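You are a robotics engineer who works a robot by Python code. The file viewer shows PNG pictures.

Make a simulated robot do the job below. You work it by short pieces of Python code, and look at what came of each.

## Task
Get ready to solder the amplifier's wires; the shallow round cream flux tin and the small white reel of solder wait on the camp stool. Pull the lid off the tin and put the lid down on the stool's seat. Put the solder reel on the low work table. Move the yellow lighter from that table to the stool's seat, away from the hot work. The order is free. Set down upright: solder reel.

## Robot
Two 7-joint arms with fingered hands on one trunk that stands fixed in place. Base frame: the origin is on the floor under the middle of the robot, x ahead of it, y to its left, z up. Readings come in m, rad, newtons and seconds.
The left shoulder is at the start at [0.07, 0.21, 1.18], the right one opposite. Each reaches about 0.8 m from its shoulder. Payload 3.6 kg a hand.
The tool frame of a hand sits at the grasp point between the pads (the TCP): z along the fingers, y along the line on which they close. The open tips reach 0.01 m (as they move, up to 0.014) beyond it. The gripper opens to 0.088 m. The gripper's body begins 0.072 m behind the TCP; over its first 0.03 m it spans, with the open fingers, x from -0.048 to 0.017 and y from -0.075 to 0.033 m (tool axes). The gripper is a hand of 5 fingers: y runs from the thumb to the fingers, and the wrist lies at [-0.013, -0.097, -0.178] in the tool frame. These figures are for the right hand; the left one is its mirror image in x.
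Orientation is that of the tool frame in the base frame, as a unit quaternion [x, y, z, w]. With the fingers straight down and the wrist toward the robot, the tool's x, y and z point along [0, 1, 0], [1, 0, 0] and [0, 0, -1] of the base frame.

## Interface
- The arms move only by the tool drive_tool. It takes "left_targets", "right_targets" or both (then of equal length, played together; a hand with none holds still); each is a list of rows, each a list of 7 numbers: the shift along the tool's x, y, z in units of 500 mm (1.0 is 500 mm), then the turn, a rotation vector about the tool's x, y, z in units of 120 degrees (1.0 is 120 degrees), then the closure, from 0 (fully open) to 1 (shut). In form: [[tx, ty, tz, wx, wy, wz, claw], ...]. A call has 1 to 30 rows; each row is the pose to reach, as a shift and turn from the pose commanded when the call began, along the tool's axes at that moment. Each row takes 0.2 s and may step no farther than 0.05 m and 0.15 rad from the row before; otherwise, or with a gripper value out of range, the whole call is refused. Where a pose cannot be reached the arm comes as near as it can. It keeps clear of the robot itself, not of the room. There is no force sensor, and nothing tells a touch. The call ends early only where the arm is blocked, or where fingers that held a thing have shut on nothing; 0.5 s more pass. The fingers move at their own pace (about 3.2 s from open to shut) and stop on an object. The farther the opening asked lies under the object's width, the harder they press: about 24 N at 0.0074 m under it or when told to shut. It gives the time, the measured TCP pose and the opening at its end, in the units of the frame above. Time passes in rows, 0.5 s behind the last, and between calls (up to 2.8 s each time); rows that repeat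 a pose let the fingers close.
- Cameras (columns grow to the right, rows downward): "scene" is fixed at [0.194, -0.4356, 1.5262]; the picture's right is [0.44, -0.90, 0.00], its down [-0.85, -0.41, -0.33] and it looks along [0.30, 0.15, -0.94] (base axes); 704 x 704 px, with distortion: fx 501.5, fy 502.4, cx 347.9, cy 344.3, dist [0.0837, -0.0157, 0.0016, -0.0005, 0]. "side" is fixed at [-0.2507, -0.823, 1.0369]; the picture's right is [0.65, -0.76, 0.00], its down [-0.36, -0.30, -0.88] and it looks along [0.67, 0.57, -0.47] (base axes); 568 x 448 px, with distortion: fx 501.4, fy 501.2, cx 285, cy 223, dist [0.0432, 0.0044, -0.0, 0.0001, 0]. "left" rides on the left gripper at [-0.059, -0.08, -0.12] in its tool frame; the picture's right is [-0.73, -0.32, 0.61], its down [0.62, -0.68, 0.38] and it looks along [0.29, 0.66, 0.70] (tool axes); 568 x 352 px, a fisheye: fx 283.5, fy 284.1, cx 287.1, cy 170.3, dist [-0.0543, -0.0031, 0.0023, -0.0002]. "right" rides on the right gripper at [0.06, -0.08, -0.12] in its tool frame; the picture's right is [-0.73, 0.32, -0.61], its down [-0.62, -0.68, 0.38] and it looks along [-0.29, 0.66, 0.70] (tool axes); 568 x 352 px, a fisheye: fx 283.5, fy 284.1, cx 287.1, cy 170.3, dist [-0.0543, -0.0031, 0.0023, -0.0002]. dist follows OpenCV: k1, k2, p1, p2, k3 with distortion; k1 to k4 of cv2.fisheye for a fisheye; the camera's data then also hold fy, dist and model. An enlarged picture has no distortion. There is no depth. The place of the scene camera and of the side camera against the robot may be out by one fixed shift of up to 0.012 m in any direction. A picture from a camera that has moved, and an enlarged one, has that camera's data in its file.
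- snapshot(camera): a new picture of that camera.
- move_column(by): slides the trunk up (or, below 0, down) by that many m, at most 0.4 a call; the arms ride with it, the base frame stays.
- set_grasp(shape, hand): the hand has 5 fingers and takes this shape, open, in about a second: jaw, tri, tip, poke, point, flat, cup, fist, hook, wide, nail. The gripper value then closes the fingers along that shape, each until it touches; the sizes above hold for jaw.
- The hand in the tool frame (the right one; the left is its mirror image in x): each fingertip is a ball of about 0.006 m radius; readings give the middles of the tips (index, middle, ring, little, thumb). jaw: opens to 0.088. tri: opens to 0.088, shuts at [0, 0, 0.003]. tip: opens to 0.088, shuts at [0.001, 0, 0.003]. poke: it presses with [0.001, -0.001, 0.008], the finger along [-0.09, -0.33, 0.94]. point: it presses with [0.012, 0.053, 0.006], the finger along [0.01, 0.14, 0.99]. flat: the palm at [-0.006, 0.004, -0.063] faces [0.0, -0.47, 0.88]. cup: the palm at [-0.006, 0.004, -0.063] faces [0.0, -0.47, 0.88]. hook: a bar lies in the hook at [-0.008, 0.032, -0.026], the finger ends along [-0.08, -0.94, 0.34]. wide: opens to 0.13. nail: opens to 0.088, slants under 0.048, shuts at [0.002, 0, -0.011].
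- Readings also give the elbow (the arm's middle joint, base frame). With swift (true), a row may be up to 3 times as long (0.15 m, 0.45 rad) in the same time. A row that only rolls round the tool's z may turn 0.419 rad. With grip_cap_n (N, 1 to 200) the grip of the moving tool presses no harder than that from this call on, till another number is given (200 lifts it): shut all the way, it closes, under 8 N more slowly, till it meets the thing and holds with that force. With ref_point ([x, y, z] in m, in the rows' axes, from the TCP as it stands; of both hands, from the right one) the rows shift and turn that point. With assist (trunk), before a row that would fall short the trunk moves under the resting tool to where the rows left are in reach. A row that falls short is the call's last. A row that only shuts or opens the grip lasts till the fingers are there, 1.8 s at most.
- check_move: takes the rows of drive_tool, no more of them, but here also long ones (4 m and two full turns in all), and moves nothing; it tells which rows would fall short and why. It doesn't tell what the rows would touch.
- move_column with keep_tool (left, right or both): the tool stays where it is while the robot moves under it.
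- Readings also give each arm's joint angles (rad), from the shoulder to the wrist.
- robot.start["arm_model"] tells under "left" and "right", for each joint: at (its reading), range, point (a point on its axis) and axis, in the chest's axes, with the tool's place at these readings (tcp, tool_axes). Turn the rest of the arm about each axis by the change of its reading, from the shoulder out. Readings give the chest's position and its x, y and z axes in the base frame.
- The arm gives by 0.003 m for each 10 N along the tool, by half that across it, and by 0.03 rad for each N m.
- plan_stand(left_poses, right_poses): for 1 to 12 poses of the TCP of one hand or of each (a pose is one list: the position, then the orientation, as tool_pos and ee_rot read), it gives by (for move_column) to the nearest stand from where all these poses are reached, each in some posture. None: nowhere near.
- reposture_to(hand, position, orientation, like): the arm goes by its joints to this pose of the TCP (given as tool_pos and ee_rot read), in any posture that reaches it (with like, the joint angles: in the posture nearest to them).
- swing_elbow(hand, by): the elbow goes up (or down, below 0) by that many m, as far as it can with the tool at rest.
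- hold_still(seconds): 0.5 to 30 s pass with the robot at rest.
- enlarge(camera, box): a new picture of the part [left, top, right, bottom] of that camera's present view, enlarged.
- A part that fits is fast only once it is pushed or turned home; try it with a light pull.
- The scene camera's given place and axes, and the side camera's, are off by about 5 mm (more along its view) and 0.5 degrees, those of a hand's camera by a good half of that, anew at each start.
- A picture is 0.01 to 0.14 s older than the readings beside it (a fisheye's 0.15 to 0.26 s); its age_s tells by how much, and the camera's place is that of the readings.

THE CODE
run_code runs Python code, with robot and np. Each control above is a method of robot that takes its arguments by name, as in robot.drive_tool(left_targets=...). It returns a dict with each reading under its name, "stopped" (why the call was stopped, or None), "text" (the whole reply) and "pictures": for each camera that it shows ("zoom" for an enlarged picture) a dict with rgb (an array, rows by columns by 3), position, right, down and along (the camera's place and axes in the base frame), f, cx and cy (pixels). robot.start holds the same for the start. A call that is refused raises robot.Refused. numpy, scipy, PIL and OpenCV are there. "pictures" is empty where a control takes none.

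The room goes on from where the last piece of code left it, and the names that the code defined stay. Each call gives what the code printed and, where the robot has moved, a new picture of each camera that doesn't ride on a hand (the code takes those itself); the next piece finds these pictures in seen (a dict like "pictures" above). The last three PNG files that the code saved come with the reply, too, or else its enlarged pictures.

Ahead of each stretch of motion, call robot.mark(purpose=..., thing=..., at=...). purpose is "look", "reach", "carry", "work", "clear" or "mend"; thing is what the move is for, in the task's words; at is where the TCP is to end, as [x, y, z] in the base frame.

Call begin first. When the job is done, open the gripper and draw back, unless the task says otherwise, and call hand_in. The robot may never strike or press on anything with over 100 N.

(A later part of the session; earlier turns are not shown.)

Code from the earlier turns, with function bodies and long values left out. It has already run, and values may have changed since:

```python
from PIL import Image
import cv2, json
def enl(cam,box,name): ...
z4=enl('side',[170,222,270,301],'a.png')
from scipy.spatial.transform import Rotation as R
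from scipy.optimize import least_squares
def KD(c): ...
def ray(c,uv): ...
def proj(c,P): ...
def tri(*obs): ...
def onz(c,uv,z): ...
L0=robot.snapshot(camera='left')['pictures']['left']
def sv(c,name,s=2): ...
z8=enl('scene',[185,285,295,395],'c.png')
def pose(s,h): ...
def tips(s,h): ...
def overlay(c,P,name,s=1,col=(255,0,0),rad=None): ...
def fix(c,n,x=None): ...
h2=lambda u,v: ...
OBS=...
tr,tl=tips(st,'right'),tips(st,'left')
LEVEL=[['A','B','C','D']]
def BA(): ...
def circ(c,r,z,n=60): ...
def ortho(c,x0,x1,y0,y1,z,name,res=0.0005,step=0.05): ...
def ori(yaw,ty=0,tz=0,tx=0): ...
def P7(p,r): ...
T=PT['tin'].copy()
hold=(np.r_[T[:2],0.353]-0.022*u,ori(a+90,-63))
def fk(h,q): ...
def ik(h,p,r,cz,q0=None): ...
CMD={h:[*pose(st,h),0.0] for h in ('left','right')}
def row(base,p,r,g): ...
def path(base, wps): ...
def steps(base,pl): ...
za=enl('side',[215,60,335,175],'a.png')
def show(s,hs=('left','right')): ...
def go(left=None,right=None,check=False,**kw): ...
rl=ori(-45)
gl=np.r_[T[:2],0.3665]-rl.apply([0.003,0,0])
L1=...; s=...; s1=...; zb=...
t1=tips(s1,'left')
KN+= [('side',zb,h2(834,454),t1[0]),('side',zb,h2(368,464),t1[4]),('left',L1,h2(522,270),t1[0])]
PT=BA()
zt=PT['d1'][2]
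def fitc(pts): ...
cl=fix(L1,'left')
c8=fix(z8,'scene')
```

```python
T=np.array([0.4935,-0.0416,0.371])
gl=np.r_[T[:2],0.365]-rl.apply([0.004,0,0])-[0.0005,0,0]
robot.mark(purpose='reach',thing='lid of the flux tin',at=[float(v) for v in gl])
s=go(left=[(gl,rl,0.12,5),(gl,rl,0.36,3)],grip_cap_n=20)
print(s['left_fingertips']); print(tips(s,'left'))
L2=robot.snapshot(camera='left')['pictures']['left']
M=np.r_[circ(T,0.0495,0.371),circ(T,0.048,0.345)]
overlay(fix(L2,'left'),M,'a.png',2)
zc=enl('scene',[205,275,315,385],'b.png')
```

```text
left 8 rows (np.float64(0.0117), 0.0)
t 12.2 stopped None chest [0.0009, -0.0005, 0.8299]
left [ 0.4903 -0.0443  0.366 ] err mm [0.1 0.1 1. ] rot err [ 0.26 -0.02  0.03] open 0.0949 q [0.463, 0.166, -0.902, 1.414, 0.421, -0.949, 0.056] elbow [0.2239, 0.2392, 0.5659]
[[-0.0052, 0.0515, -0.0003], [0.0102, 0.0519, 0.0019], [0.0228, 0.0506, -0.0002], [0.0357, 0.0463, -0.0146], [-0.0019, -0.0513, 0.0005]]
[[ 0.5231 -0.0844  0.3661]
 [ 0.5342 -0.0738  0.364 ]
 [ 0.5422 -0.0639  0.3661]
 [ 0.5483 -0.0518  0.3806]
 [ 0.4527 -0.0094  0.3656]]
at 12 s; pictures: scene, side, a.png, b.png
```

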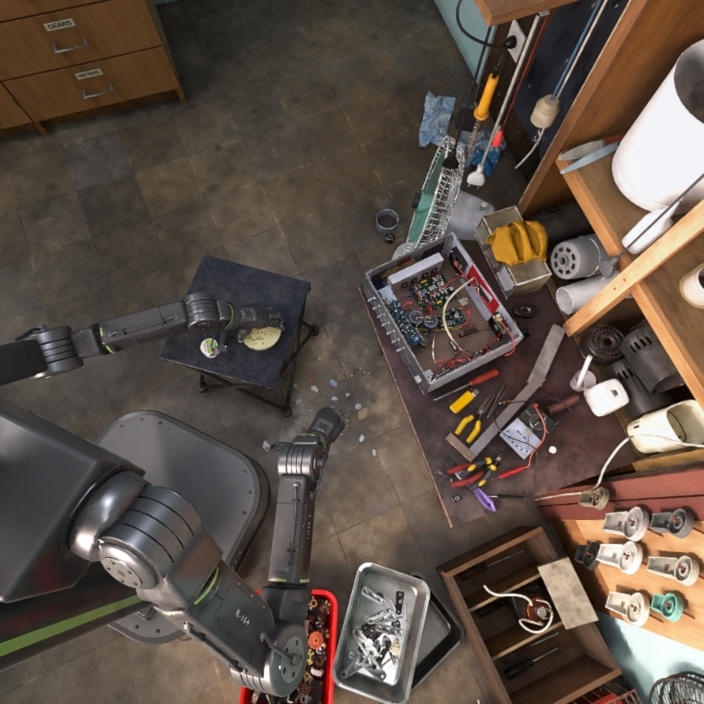

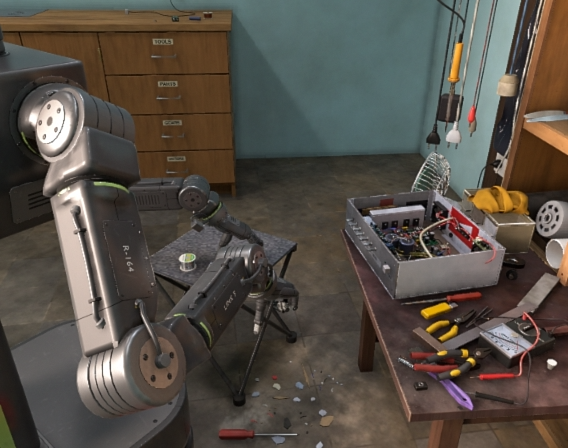

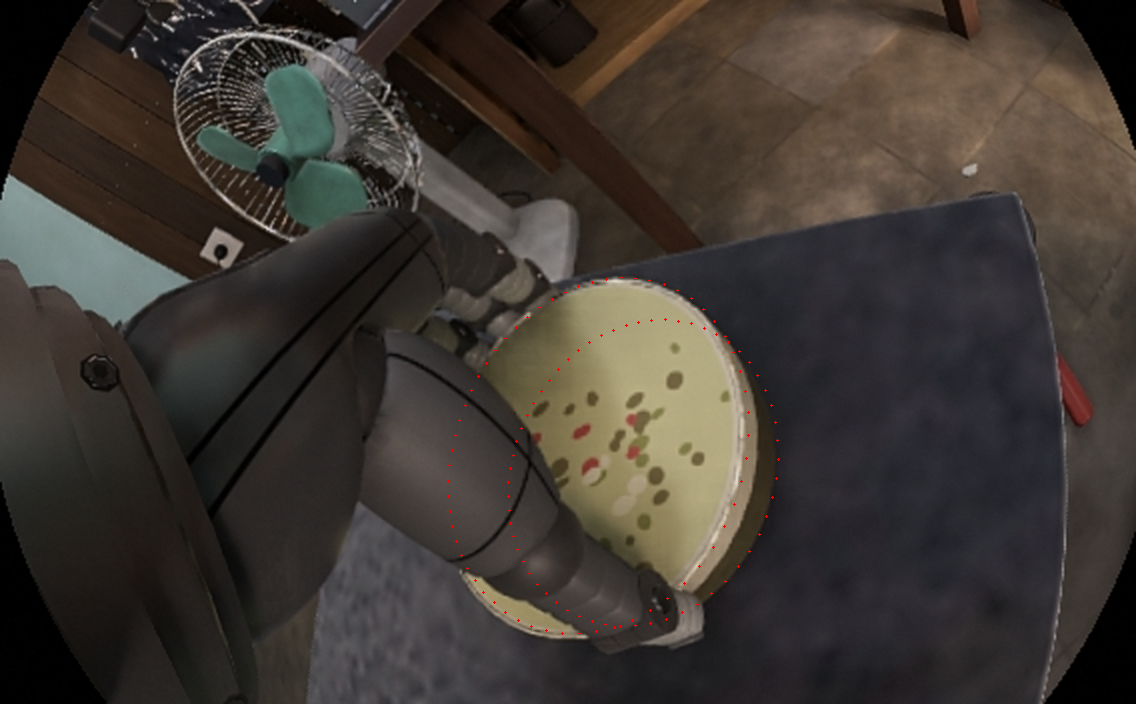

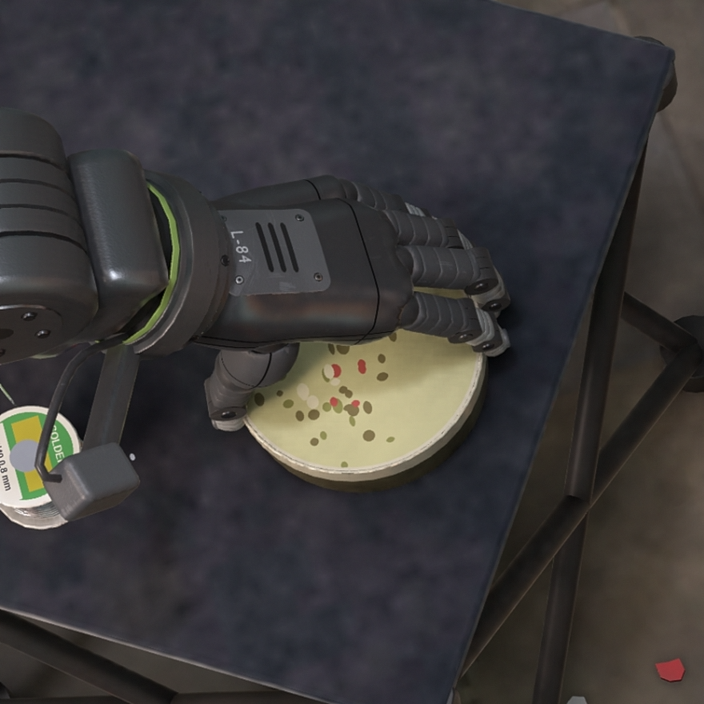

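```python
robot.mark(purpose='work',thing='lid of the flux tin',at=[float(v) for v in gl+[0,0,0.012]])
s=go(left=[(gl+[0,0,0.012],rl,0.36,5)])
print(tips(s,'left'))
L3=robot.snapshot(camera='left')['pictures']['left']
M=np.r_[circ(T,0.0495,0.383),circ(T,0.048,0.345)]
overlay(fix(L3,'left'),M,'a.png',2)
zd=enl('scene',[205,275,315,385],'b.png')
```

```text
left 5 rows (np.float64(0.0024), 0.0)
t 13.8 stopped None chest [0.0009, -0.0006, 0.8298]
left [ 0.4912 -0.0459  0.3777] err mm [ 1.  -1.5  0.7] rot err [0.21 0.09 0.03] open 0.0728 q [0.471, 0.173, -0.894, 1.454, 0.428, -0.988, 0.066] elbow [0.225, 0.2411, 0.5643]
[[ 0.5156 -0.0775  0.3736]
 [ 0.5268 -0.0677  0.375 ]
 [ 0.54   -0.0626  0.3766]
 [ 0.5422 -0.0482  0.3882]
 [ 0.4616 -0.0154  0.3748]]
at 14 s; pictures: scene, side, a.png, b.png
```

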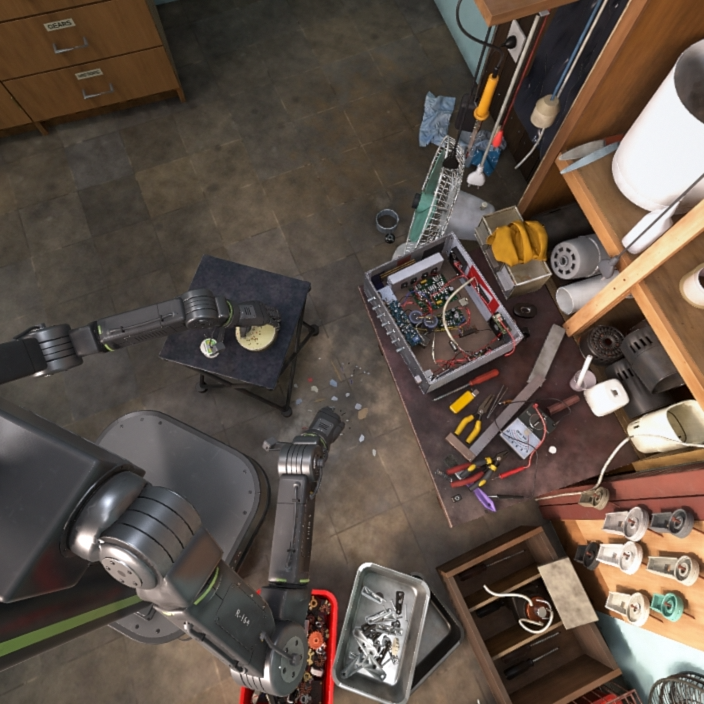

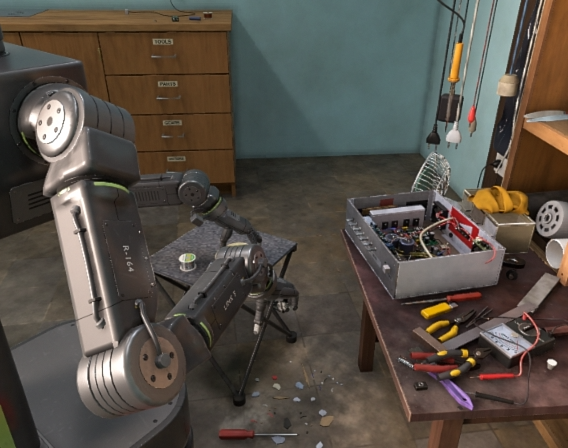

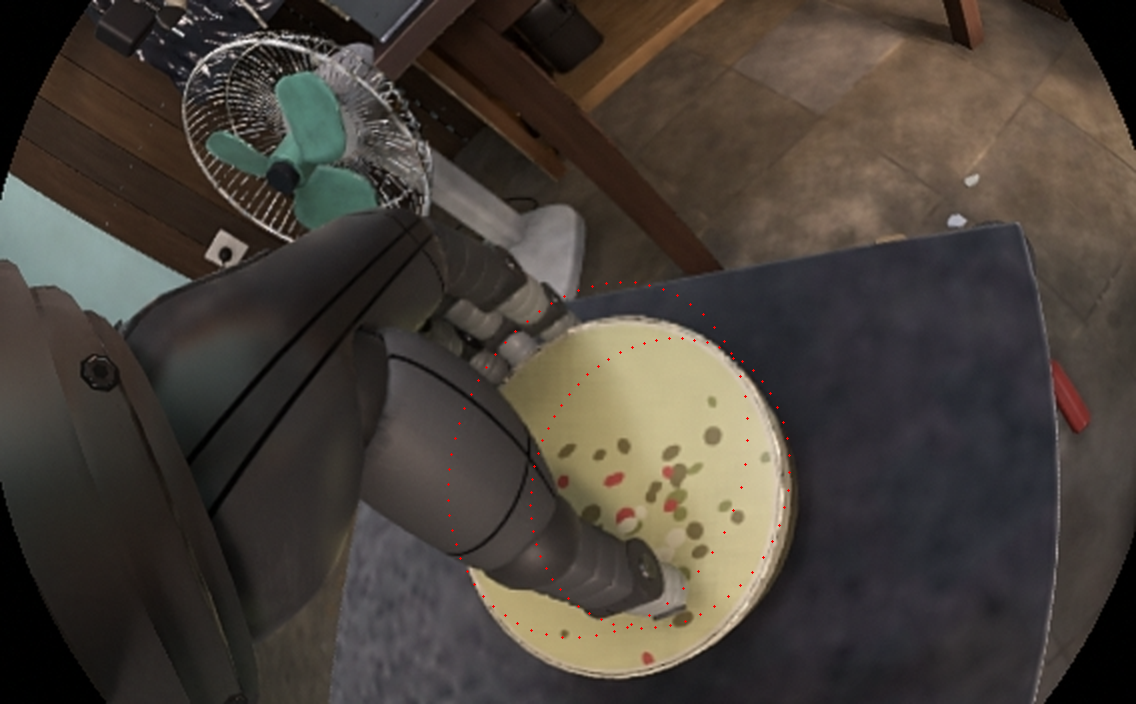

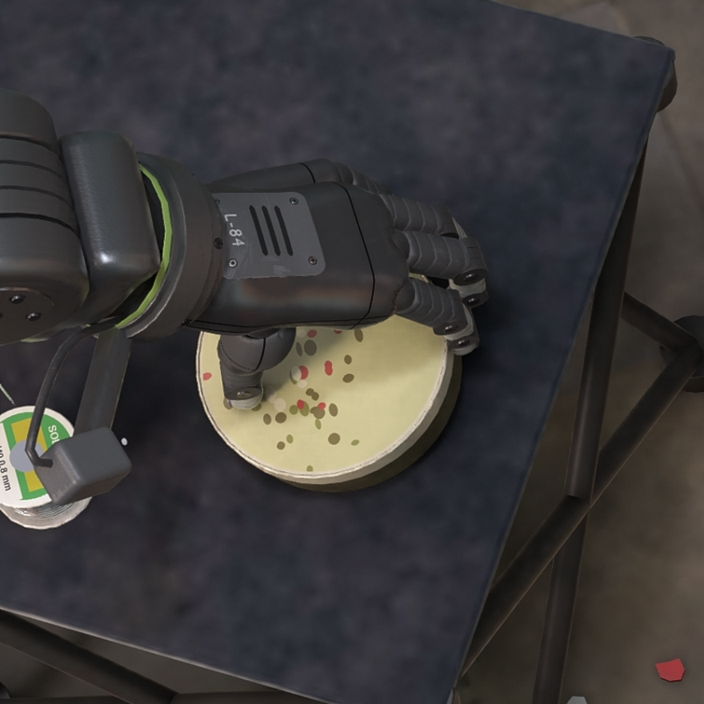

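```python
cd=fix(zd,'scene'); cl=fix(L3,'left')
for k,a_,b_ in [('red',(207,376.5),(647,658)),('d3',(334,439),(712.5,435)),('e',(309.5,468.5),(765,457.5)),('f',(355,442),(712,402)),('g',(348,378),(624,445.5)),('h',(359,334),(567,451))]:
    print(k,tri((cd,a_),(cl,h2(*b_))))
cd=fix(zc,'scene'); cl=fix(L2,'left')
for k,a_,b_ in [('d3',(369,435.5),(674.5,380)),('e',(344.5,464),(725,397)),('f',(390,439),(675,348)),('g',(382,376.5),(592.5,398.5))]:
    print('before',k,tri((cd,a_),(cl,h2(*b_))))
ze=enl('side',[190,200,285,275],'c.png'); overlay(fix(ze,'side'),tips(s,'left'),'c.png',2,rad=0.006)
zf=enl('right',[90,0,190,30],'a.png')
zg=enl('left',[220,120,400,345],'b.png'); sv(zg,'b.png')
```

```text
red (array([0.4594, 0.0046, 0.3716]), [0.0003, 0.0003])
d3 (array([ 0.4575, -0.0532,  0.3762]), [0.0, 0.0])
e (array([ 0.4436, -0.0501,  0.3741]), [0.0001, 0.0001])
f (array([ 0.4597, -0.0612,  0.3766]), [0.0001, 0.0001])
g (array([ 0.4808, -0.0466,  0.3781]), [0.0, 0.0])
h (array([ 0.498 , -0.0418,  0.3791]), [0.0001, 0.0001])
before d3 (array([ 0.4661, -0.0627,  0.3721]), [0.0008, 0.0008])
before e (array([ 0.4521, -0.0599,  0.3715]), [0.0006, 0.0006])
before f (array([ 0.4682, -0.0706,  0.3723]), [0.0006, 0.0006])
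before g (array([ 0.4889, -0.0555,  0.3726]), [0.0008, 0.0008])
at 14 s; pictures: c.png, a.png, b.png
```

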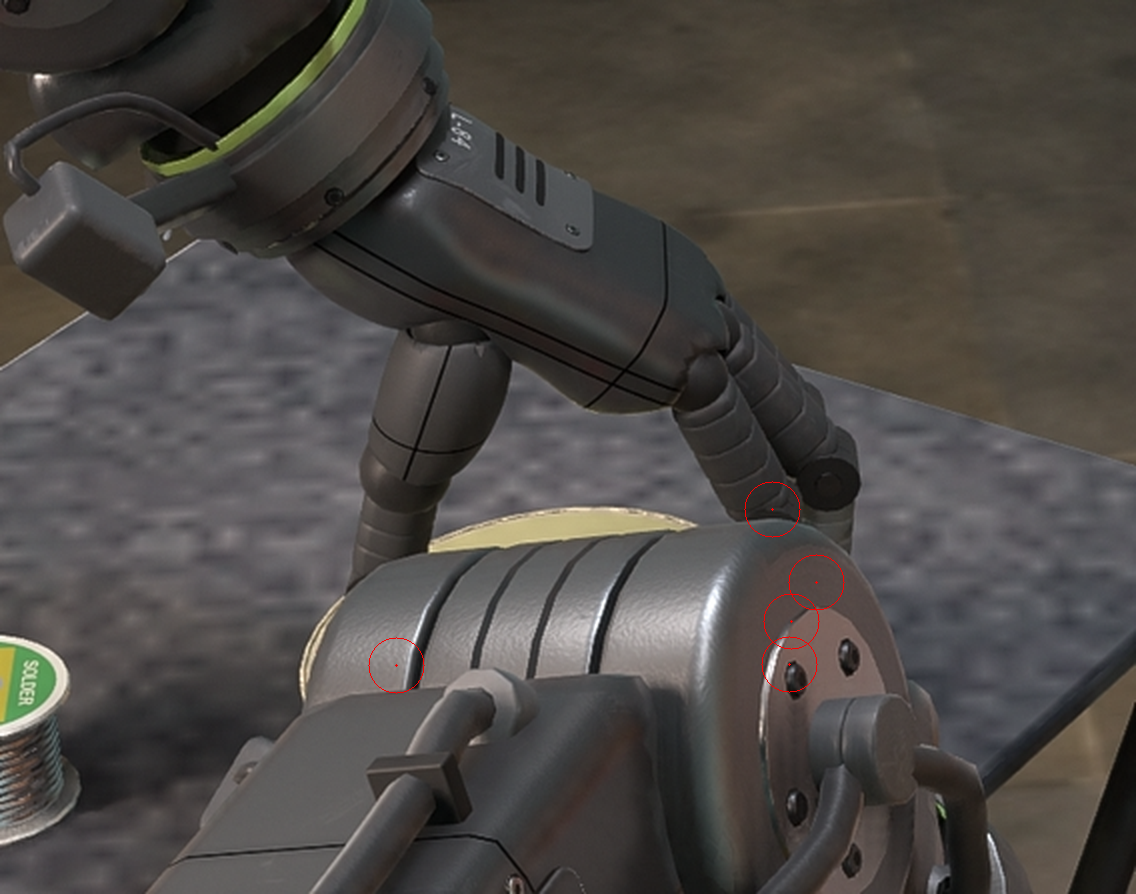

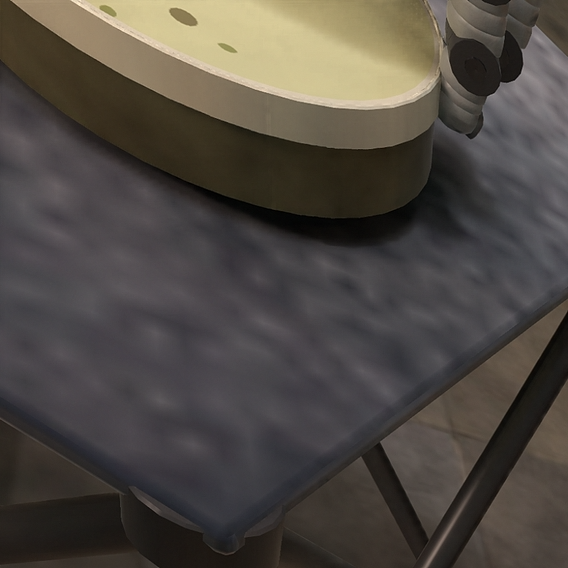

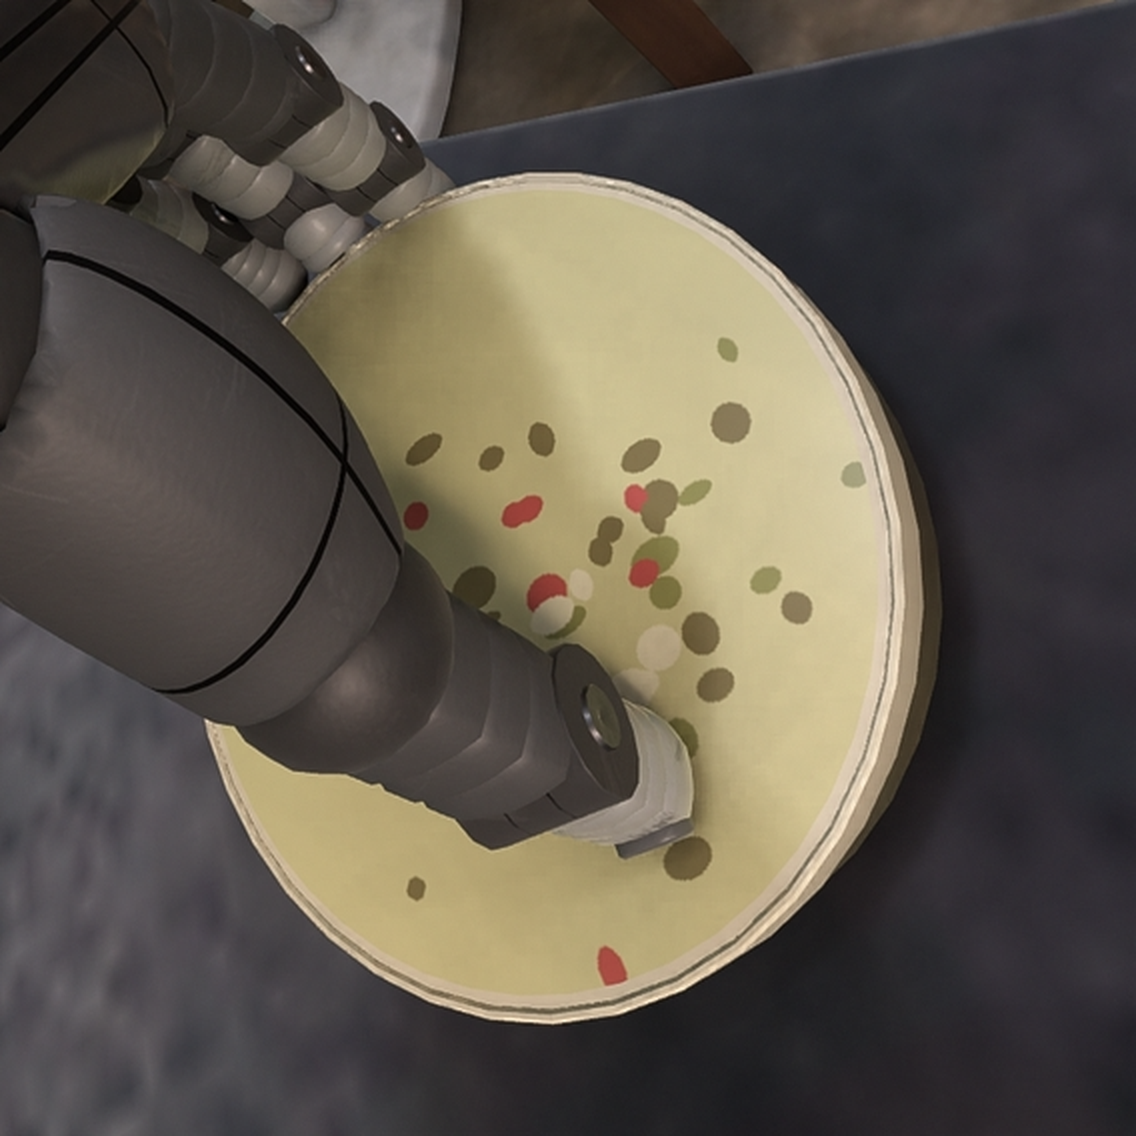

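```python
s3=s
overlay(fix(zg,'left'),tips(s3,'left'),'a.png',2,rad=0.006)
zh=enl('right',[60,0,200,12],'b.png'); print({a:b for a,b in zh.items() if a!='rgb'})
overlay(fix(zh,'right'),tips(s3,'left'),'b.png',2,rad=0.006)
zi=enl('scene',[225,300,295,370],'c.png'); overlay(fix(zi,'scene'),tips(s3,'left'),'c.png',1.5,rad=0.006)
print(s3['text'])
```

```text
{'position': array([ 0.2632, -0.2341,  0.5208]), 'right': array([ 0.3251, -0.726 ,  0.6059]), 'down': array([-0.6812, -0.6242, -0.3824]), 'along': array([ 0.6559, -0.2885, -0.6976]), 'f': 522.8, 'cx': 760.5, 'cy': 742.9, 'age_s': 0.183}
clock: 13.8
left_tool_pos: [0.4912, -0.0459, 0.3777]
left_ee_rot: [0.924, 0.383, 0.0, -0.002]
left_opening: 0.0728
left_shape: wide
left_fingertips: [[-0.0051, 0.0396, 0.0039], [0.0098, 0.0406, 0.0026], [0.0227, 0.0463, 0.001], [0.0344, 0.0377, -0.0106], [0.0006, -0.0425, 0.0031]]
left_joint angles: [0.471, 0.173, -0.894, 1.454, 0.428, -0.988, 0.066]
left_elbow: [0.225, 0.2411, 0.5643]
right_tool_pos: [0.3428, -0.2923, 0.4006]
right_ee_rot: [0.707, 0.708, 0.0, -0.001]
right_opening: 0.088
right_shape: tip
right_fingertips: [[0.0002, 0.0494, 0.0026], [-0.008, -0.0038, -0.0388], [-0.0208, -0.0053, -0.0459], [-0.0309, -0.007, -0.052], [0.0003, -0.0498, 0.001]]
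right_joint angles: [-0.546, 0.672, -0.01, 2.21, 0.276, -0.958, 0.48]
right_elbow: [-0.0308, -0.4009, 0.6111]
left joints allow a turn about the tool's z of: [1.571, -0.873]
trunk travel left (down, up): [-0.366, 0.574]
chest position: [0.0009, -0.0006, 0.8298]
chest axes: [[1.0, 0.0, -0.0013], [0.0, 1.0, 0.0011], [0.0013, -0.0011, 1.0]]
at 14 s; pictures: a.png, b.png, c.png
```

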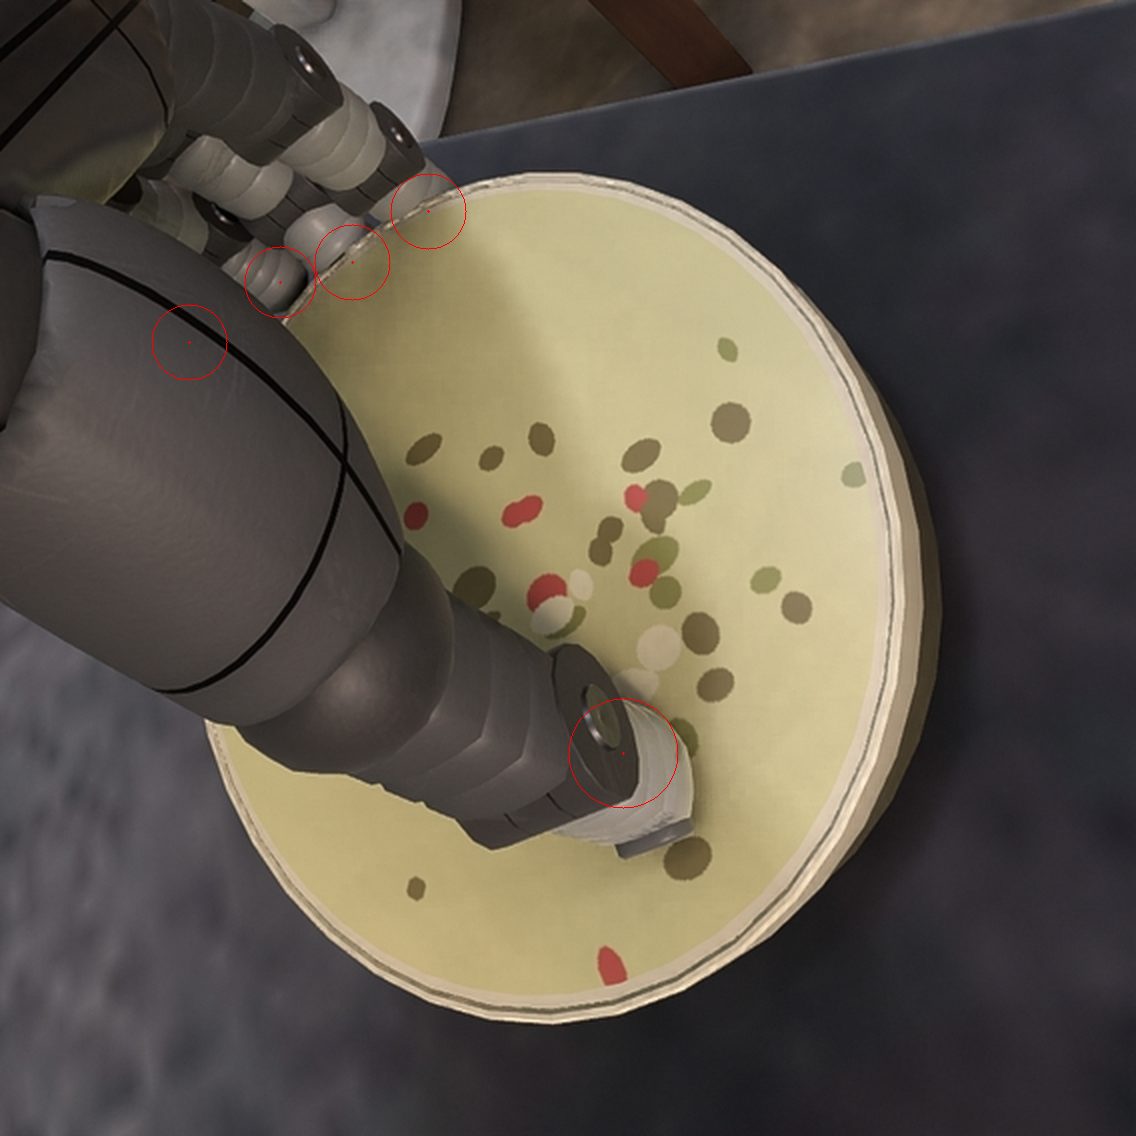

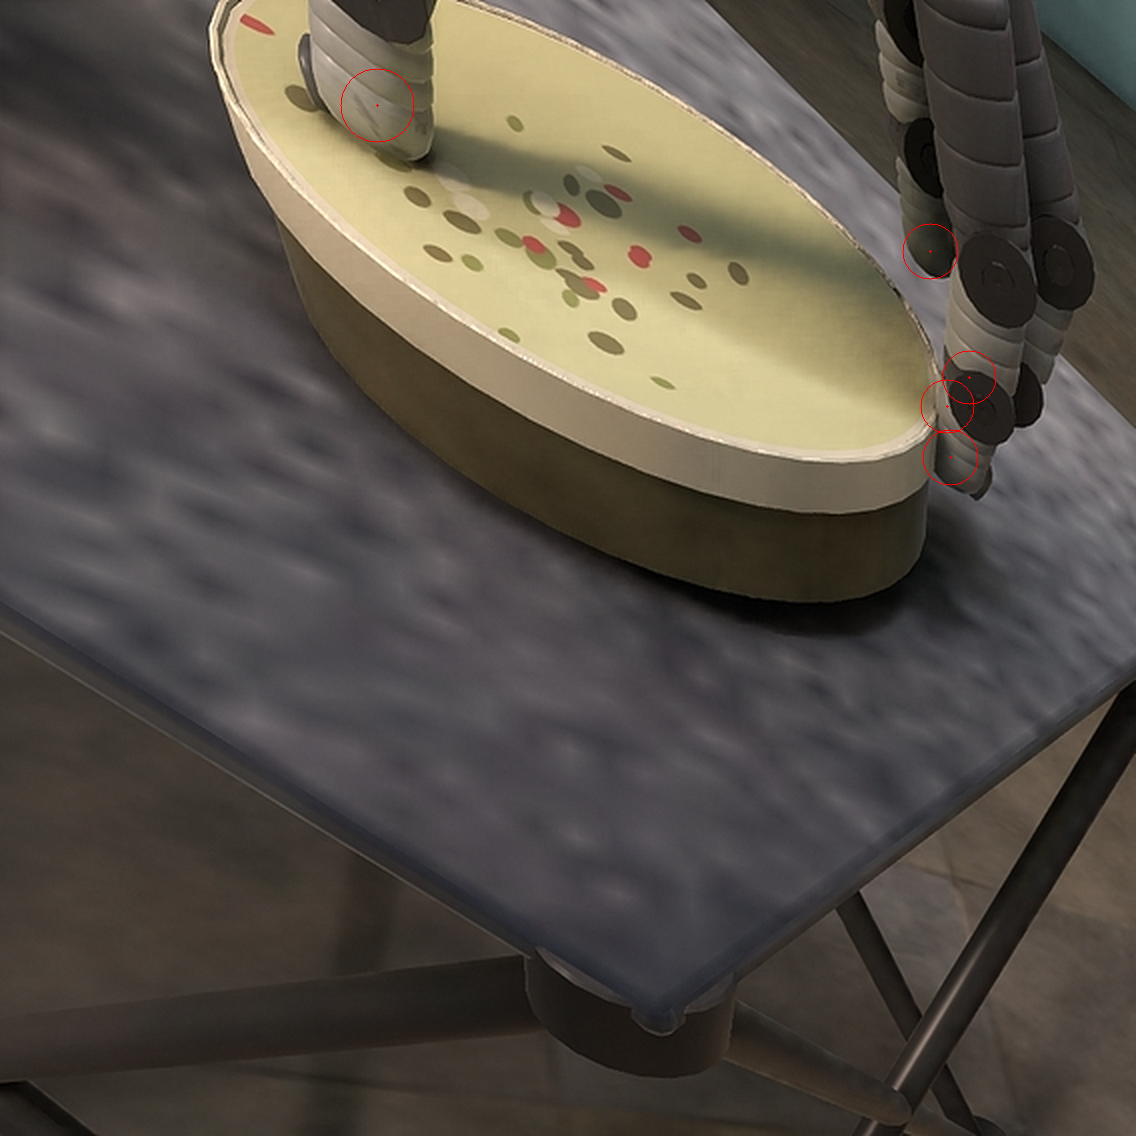

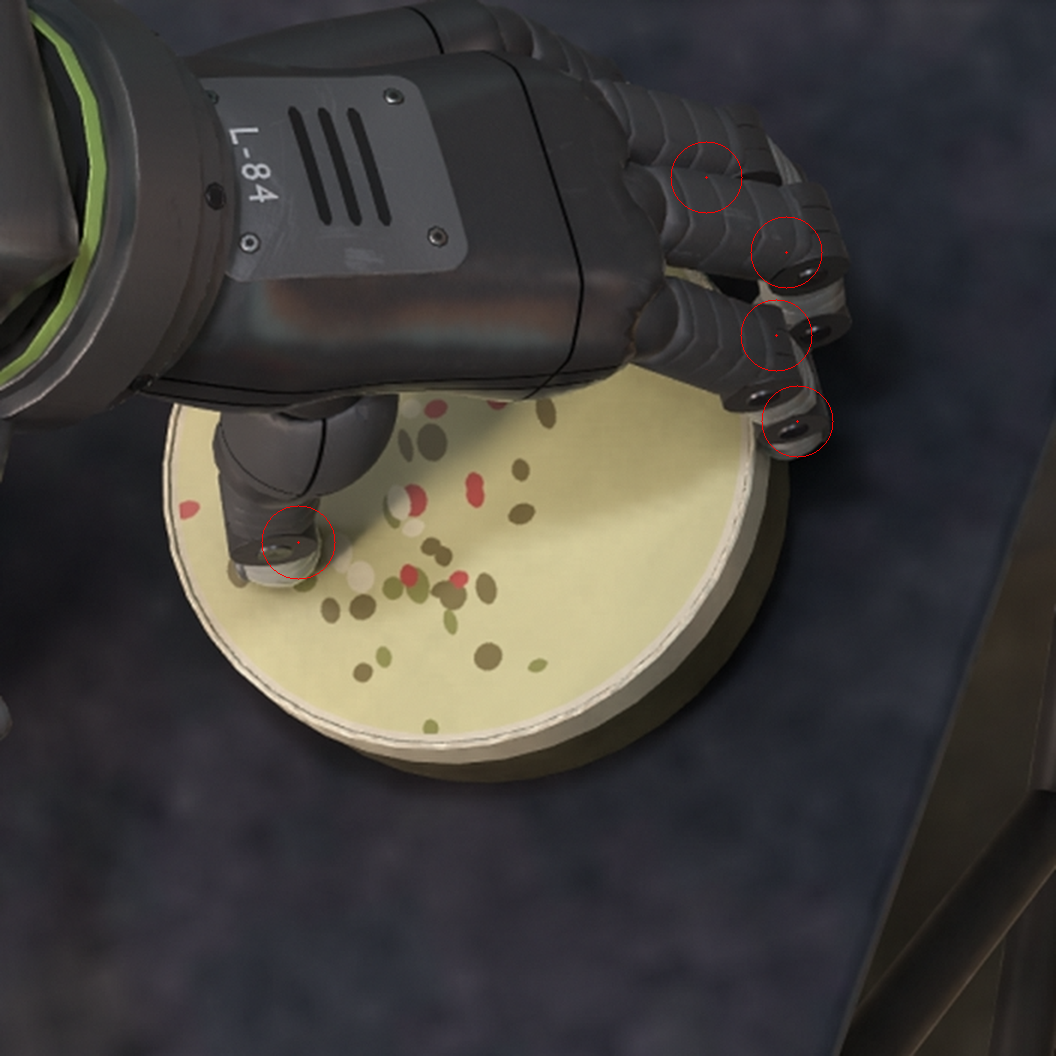

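```python
def crop(c,box,s,P=None,rad=0.006):
    im=Image.fromarray(c['rgb']).crop(box); im=np.ascontiguousarray(np.array(im.resize((im.width*s,im.height*s),Image.BICUBIC)))
    im=np.ascontiguousarray((255*(im/255.)**0.7).astype(np.uint8))
    if P is not None:
        P=np.atleast_2d(P)
        for p,(u_,v_) in zip(P,proj(c,P)):
            q=(int((u_-box[0]+.5)*s),int((v_-box[1]+.5)*s)); cv2.circle(im,q,2,(255,0,0),-1)
            cv2.circle(im,q,int(rad*c['f']*s/np.linalg.norm(p-c['position'])),(255,0,0),1)
    return im
th2=np.array([0.4527,-0.0094,0.3656])
b=(280,262,370,352)
Image.fromarray(np.hstack([crop(fix(L0,'left'),b,5,tl[4]),crop(fix(L1,'left'),b,5,t1[4]),crop(fix(L2,'left'),b,5,th2)])).save('a.png')
Image.fromarray(np.hstack([crop(fix(zc,'scene'),(185,350,285,450),6,th2),crop(fix(zc,'scene'),(435,270,535,370),6,[[0.5231,-0.0844,0.3661],[0.5342,-0.0738,0.364]])])).save('b.png')
print(tri((fix(zc,'scene'),(228,414)),(fix(L2,'left'),h2(657,600))))
print(tri((fix(zi,'scene'),(275/1.5,551/1.5)),(fix(zg,'left'),h2(602,717))))
```

```text
(array([ 0.4471, -0.0147,  0.3857]), [0.0011, 0.0011])
(array([ 0.454 , -0.0201,  0.3942]), [0.0001, 0.0001])
at 14 s; pictures: a.png, b.png
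```

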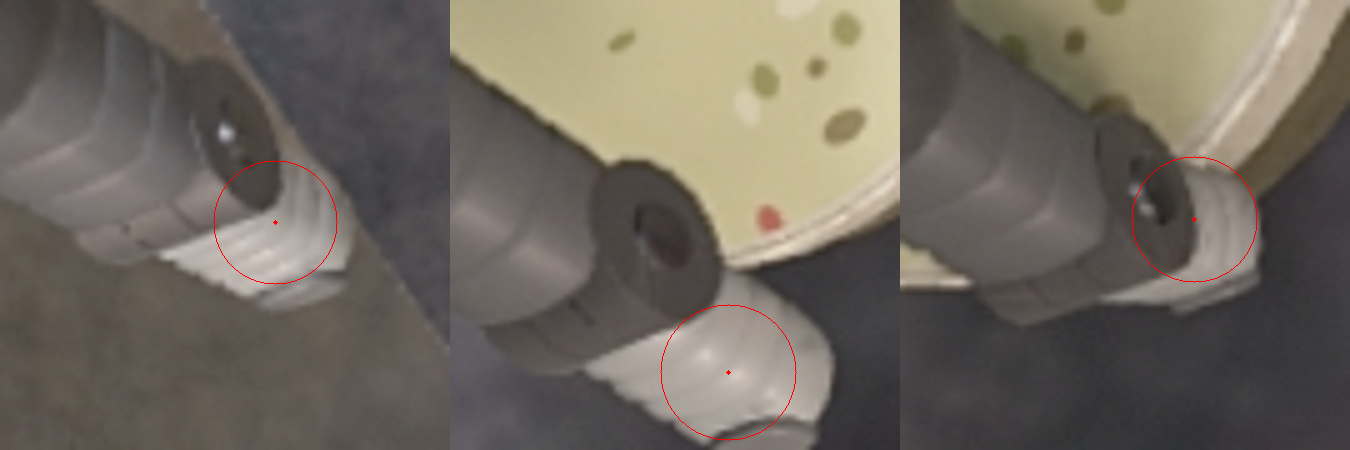

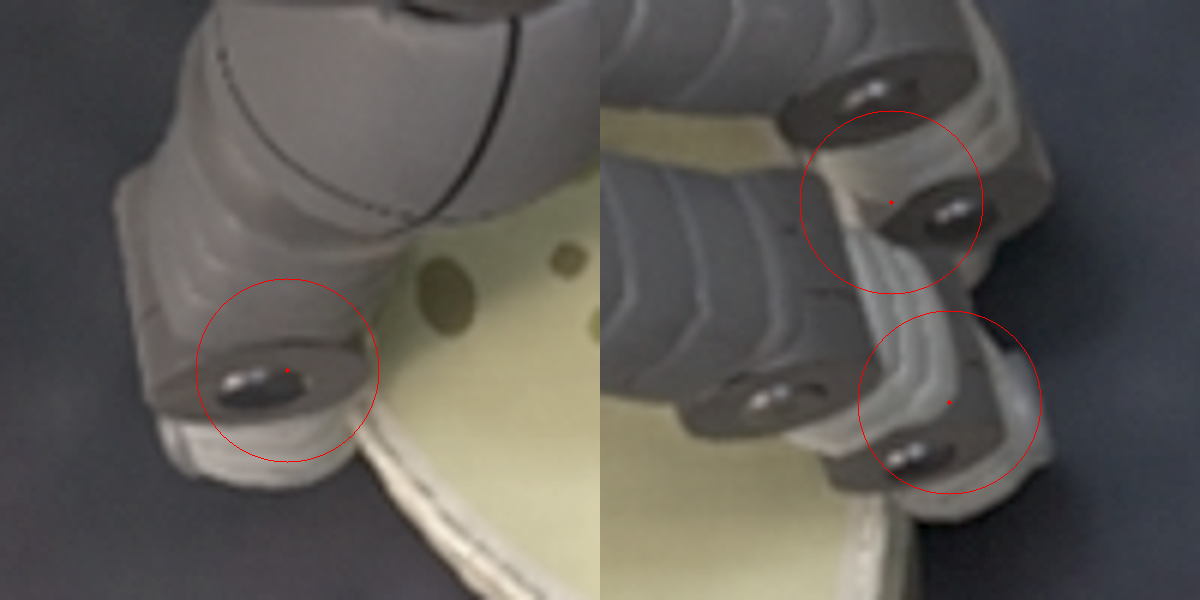

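```python
robot.mark(purpose='mend',thing='lid of the flux tin',at=[0.484,-0.035,0.374])
p0,r0,_=CMD['left']
piv=p0+r0.apply([0,-0.043,0.003])
r1=r0*R.from_euler('x',7,degrees=True)
p1=piv+[0,0,0.002]-r1.apply([0,-0.043,0.003])
print(p1+r1.apply([0,0.04,0.003]),p0+r0.apply([0,0.04,0.003]))
s=go(left=[(p1,r1,0.36,3),(p1+[0,0,0.002],r1,0.16,3),(np.array([0.484,-0.035,0.374]),rl,0.08,3)])
print(s['left_fingertips'])
L4=robot.snapshot(camera='left')['pictures']['left']; sv(L4,'a.png')
zj=enl('scene',[205,275,315,385],'b.png')
zk=enl('right',[60,0,200,12],'c.png'); overlay(fix(zk,'right'),tips(s,'left'),'c.png',2,rad=0.006); s4=s
```

```text
[ 0.518  -0.0723  0.3659] [ 0.5185 -0.0727  0.374 ]
left 9 rows (np.float64(0.0055), 0.041)
t 17.3 stopped None chest [0.001, -0.0005, 0.8298]
left [ 0.4828 -0.0364  0.3742] err mm [-1.2 -1.4  0.2] rot err [ 0.15 -0.06  0.03] open 0.1196 q [0.445, 0.204, -0.892, 1.487, 0.426, -0.981, 0.065] elbow [0.2179, 0.2518, 0.5603]
[[-0.005, 0.0643, -0.0077], [0.0101, 0.0645, -0.0057], [0.0231, 0.0655, -0.0104], [0.0371, 0.0617, -0.0281], [0.0005, -0.0659, -0.0087]]
at 17 s; pictures: scene, side, a.png, b.png, c.png
```

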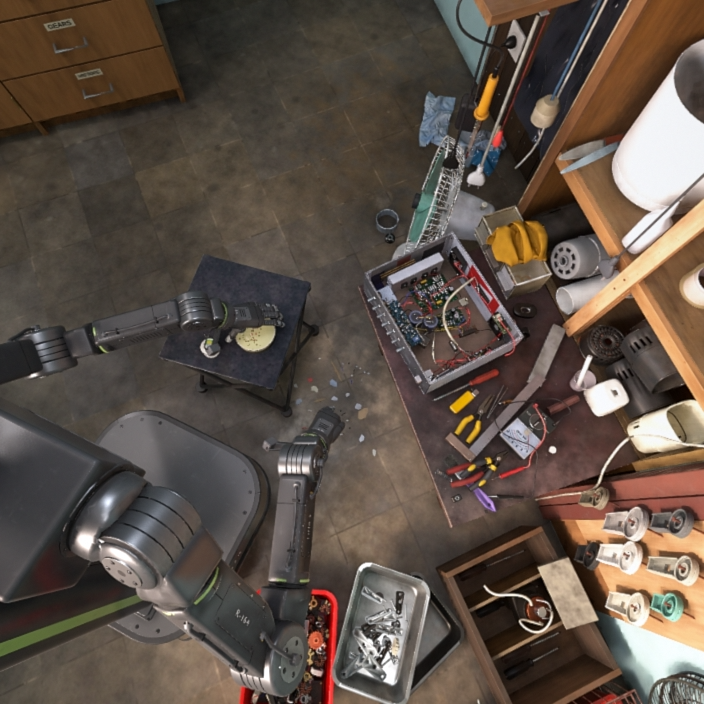

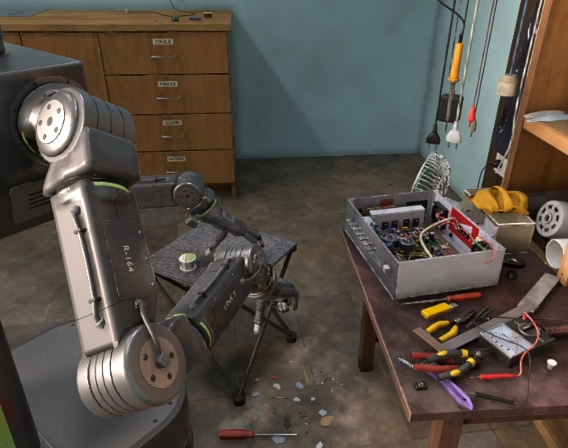

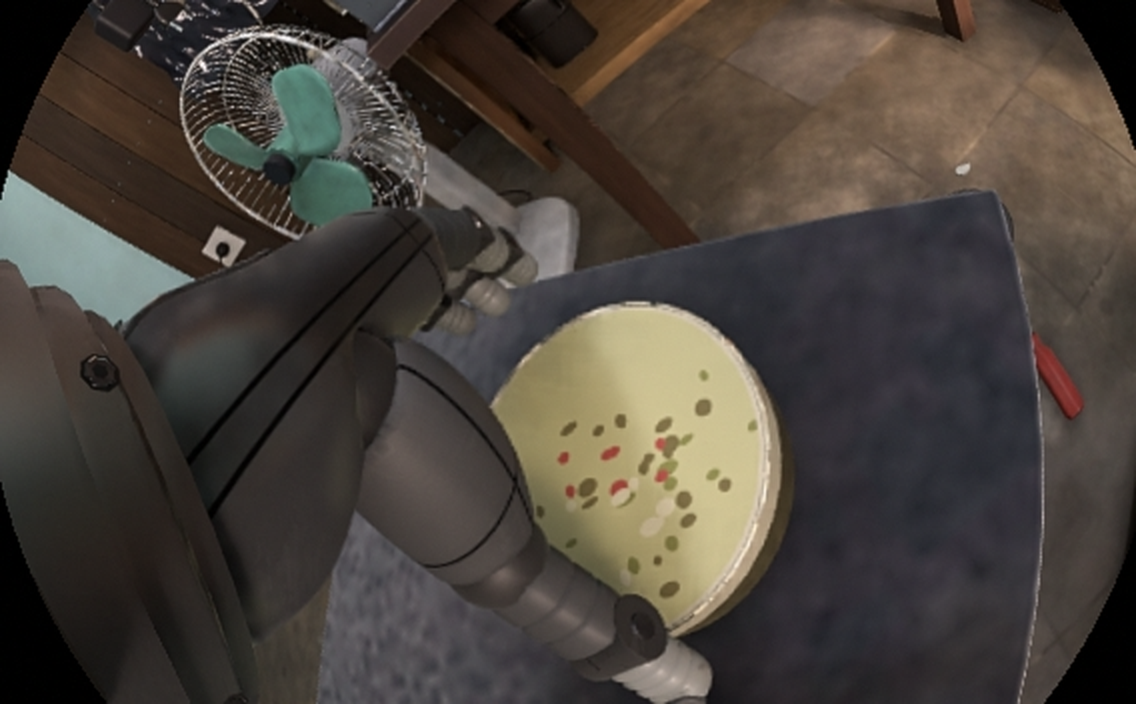

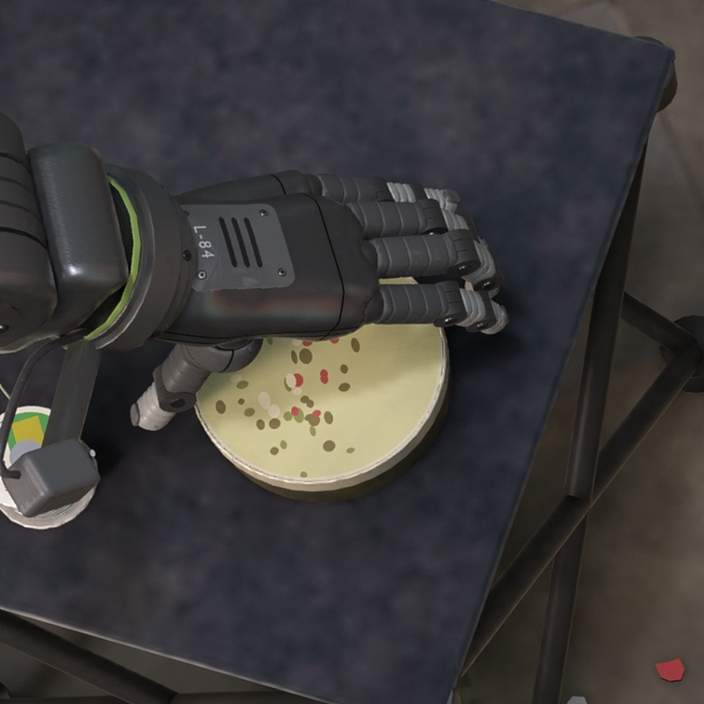

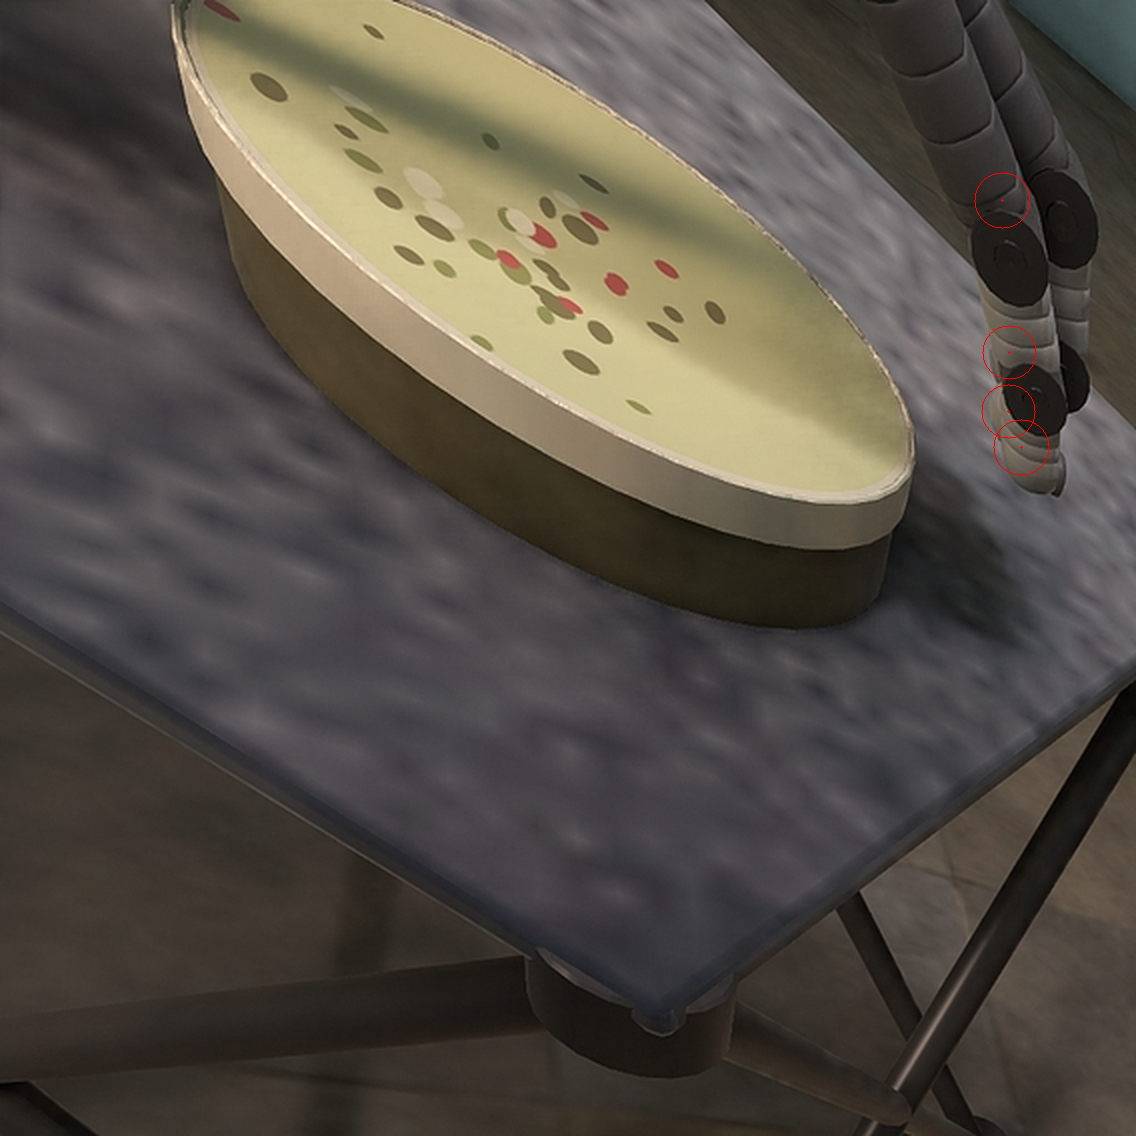

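```python
OBS['e3']=[('scene',zj,(329,446)),('left',L4,h2(703.5,407)),('right',zk,h2(581,362))]
OBS['e4']=[('scene',zj,(221,407)),('left',L4,h2(669.5,589)),('right',zk,h2(269,87))]
OBS['e2']=[('scene',zj,(355.5,345)),('left',L4,h2(569,429)),('right',zk,h2(715,312.5))]
OBS['e5']=[('scene',zj,(350.5,450.5)),('left',L4,h2(704,375.5)),('right',zk,h2(638.5,407))]
LEVEL[1]+=['e2','e3','e4','e5']
t4=tips(s4,'left'); KN+=[('right',zk,h2(1030,464),t4[0]),('scene',zj,(146,417),t4[4]),('scene',zj,(495,321),t4[0])]
PT=BA(); zt=PT['d1'][2]
cj=fix(zj,'scene'); cl=fix(L4,'left'); ck=fix(zk,'right')
print(fitc(np.array([onz(cl,h2(*uv),zt) for uv in [(495,402),(560,327),(635,302),(710,324),(755,385),(767,460),(750,545),(715,597)]])))
print(fitc(np.array([onz(ck,h2(*uv),zt) for uv in [(172,30),(215,130),(330,255),(500,385),(680,475),(820,505),(914,445),(850,312),(700,175),(480,40)]])))
print(T[:2]+np.mean([PT['e%d'%i]-PT['d%d'%i] for i in (2,3,4)],0)[:2])
```

```text
A [0.6237 0.208  0.3413] [2.0, 1.4, 3.1, 1.2]
B [ 0.6731 -0.082   0.3412] [1.2, 0.8, 2.0, 0.3]
C [ 0.3807 -0.1331  0.3412] [2.4, 0.7, 2.1, 2.0]
D [0.3314 0.1575 0.3413] [0.7, 0.3, 0.1, 0.8]
tin [ 0.4946 -0.0412  0.3691] [0.1, 0.4, 0.6, 0.8]
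red [ 0.4669 -0.0054  0.37  ] [0.2, 0.2, 0.1]
red2 [ 0.5053 -0.043   0.37  ] [0.2, 0.2, 0.2]
reel [0.4014 0.0491 0.3727] [0.5, 0.5, 0.9, 1.0]
amp [ 0.5046 -0.4633  0.4326] [0.3, 0.3, 0.4]
sd [ 0.4964 -0.4839  0.4357] [0.1, 0.1]
piv [ 0.5236 -0.5886  0.4375] [0.1, 0.1]
tw [ 0.6009 -0.6124  0.4332] [0.2, 0.2]
sq [ 0.4494 -0.5464  0.4434] [0.1, 0.1]
d1 [ 0.5078 -0.0262  0.3701] [0.2, 0.0, 0.2]
d2 [ 0.507  -0.0514  0.3701] [0.3, 0.1, 0.4]
d3 [ 0.4667 -0.0636  0.3701] [0.5, 0.2, 0.5]
d4 [ 0.4613 -0.0185  0.3701] [0.3, 0.2, 0.4]
e3 [ 0.4564 -0.0509  0.37  ] [0.1, 0.1, 0.1]
e4 [ 0.452  -0.0058  0.37  ] [0.4, 0.4, 0.1]
e2 [ 0.4969 -0.0395  0.37  ] [0.4, 0.5, 0.1]
e5 [ 0.4585 -0.0591  0.37  ] [0.1, 0.2, 0.1]
[('side', 0.3), ('side', 0.1), ('side', 0.1), ('scene', 0.1), ('scene', 0.3), ('left', 2.2), ('right', 0.8), ('side', 0.4), ('side', 0.1), ('left', 1.1), ('right', 0.8), ('scene', 3.8), ('scene', 1.5)]
scene [-0.0058 -0.003   0.0027 -0.0028 -0.002   0.0008]
side [-0.0008 -0.0049  0.0015 -0.0061  0.0003  0.0028]
left [-0.0014  0.0016  0.0034 -0.0022 -0.0019 -0.0014]
right [-0.0022  0.0033 -0.0015 -0.0008  0.01   -0.0022]
(array([ 0.4847, -0.0293,  0.05  ]), np.float64(0.0005282750625264093))
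(array([ 0.4831, -0.0313,  0.0504]), np.float64(0.001665490527823485))
[ 0.4836 -0.0291]
at 17 s; pictures: none, as the robot has not moved
```

```python
T0=T.copy(); T=np.array([0.484,-0.0295,0.370])
rl2=ori(-45,tx=-1.5)
gl=np.r_[T[:2],0.3615]-rl.apply([0.003,0,0])+[0.0005,0.0008,0]
robot.mark(purpose='mend',thing='lid of the flux tin',at=[float(v) for v in gl])
s=go(left=[(gl,rl2,0.08,4),(gl,rl2,0.36,1)],grip_cap_n=20)
print(s['left_fingertips']); print(tips(s,'left')); s5=s
def look3():
    a_=enl('left',[220,120,400,345],'a.png'); sv(a_,'a.png')
    b_=enl('scene',[220,300,295,375],'b.png')
    c_=enl('right',[20,0,200,8],'c.png'); sv(c_,'c.png'); return a_,b_,c_
V5=look3()
```

```text
left 5 rows (np.float64(0.0054), 0.007)
t 20.0 stopped None chest [0.0005, -0.0003, 0.8299]
left [ 0.4815 -0.0304  0.3632] err mm [-0.9  0.4  1.7] rot err [-0.1  -0.04 -0.08] open 0.0908 q [0.419, 0.223, -0.888, 1.482, 0.431, -0.915, 0.047] elbow [0.2134, 0.2534, 0.5624]
[[-0.0057, 0.0524, 0.0006], [0.0099, 0.0483, 0.0024], [0.024, 0.0481, 0.0012], [0.0358, 0.0434, -0.0135], [-0.0012, -0.0546, -0.001]]
[[ 0.5145 -0.0715  0.3641]
 [ 0.5226 -0.0576  0.3621]
 [ 0.5325 -0.0475  0.3633]
 [ 0.5372 -0.0356  0.3779]
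 [ 0.4421  0.0074  0.3627]]
at 20 s; pictures: scene, side, a.png, b.png, c.png
```

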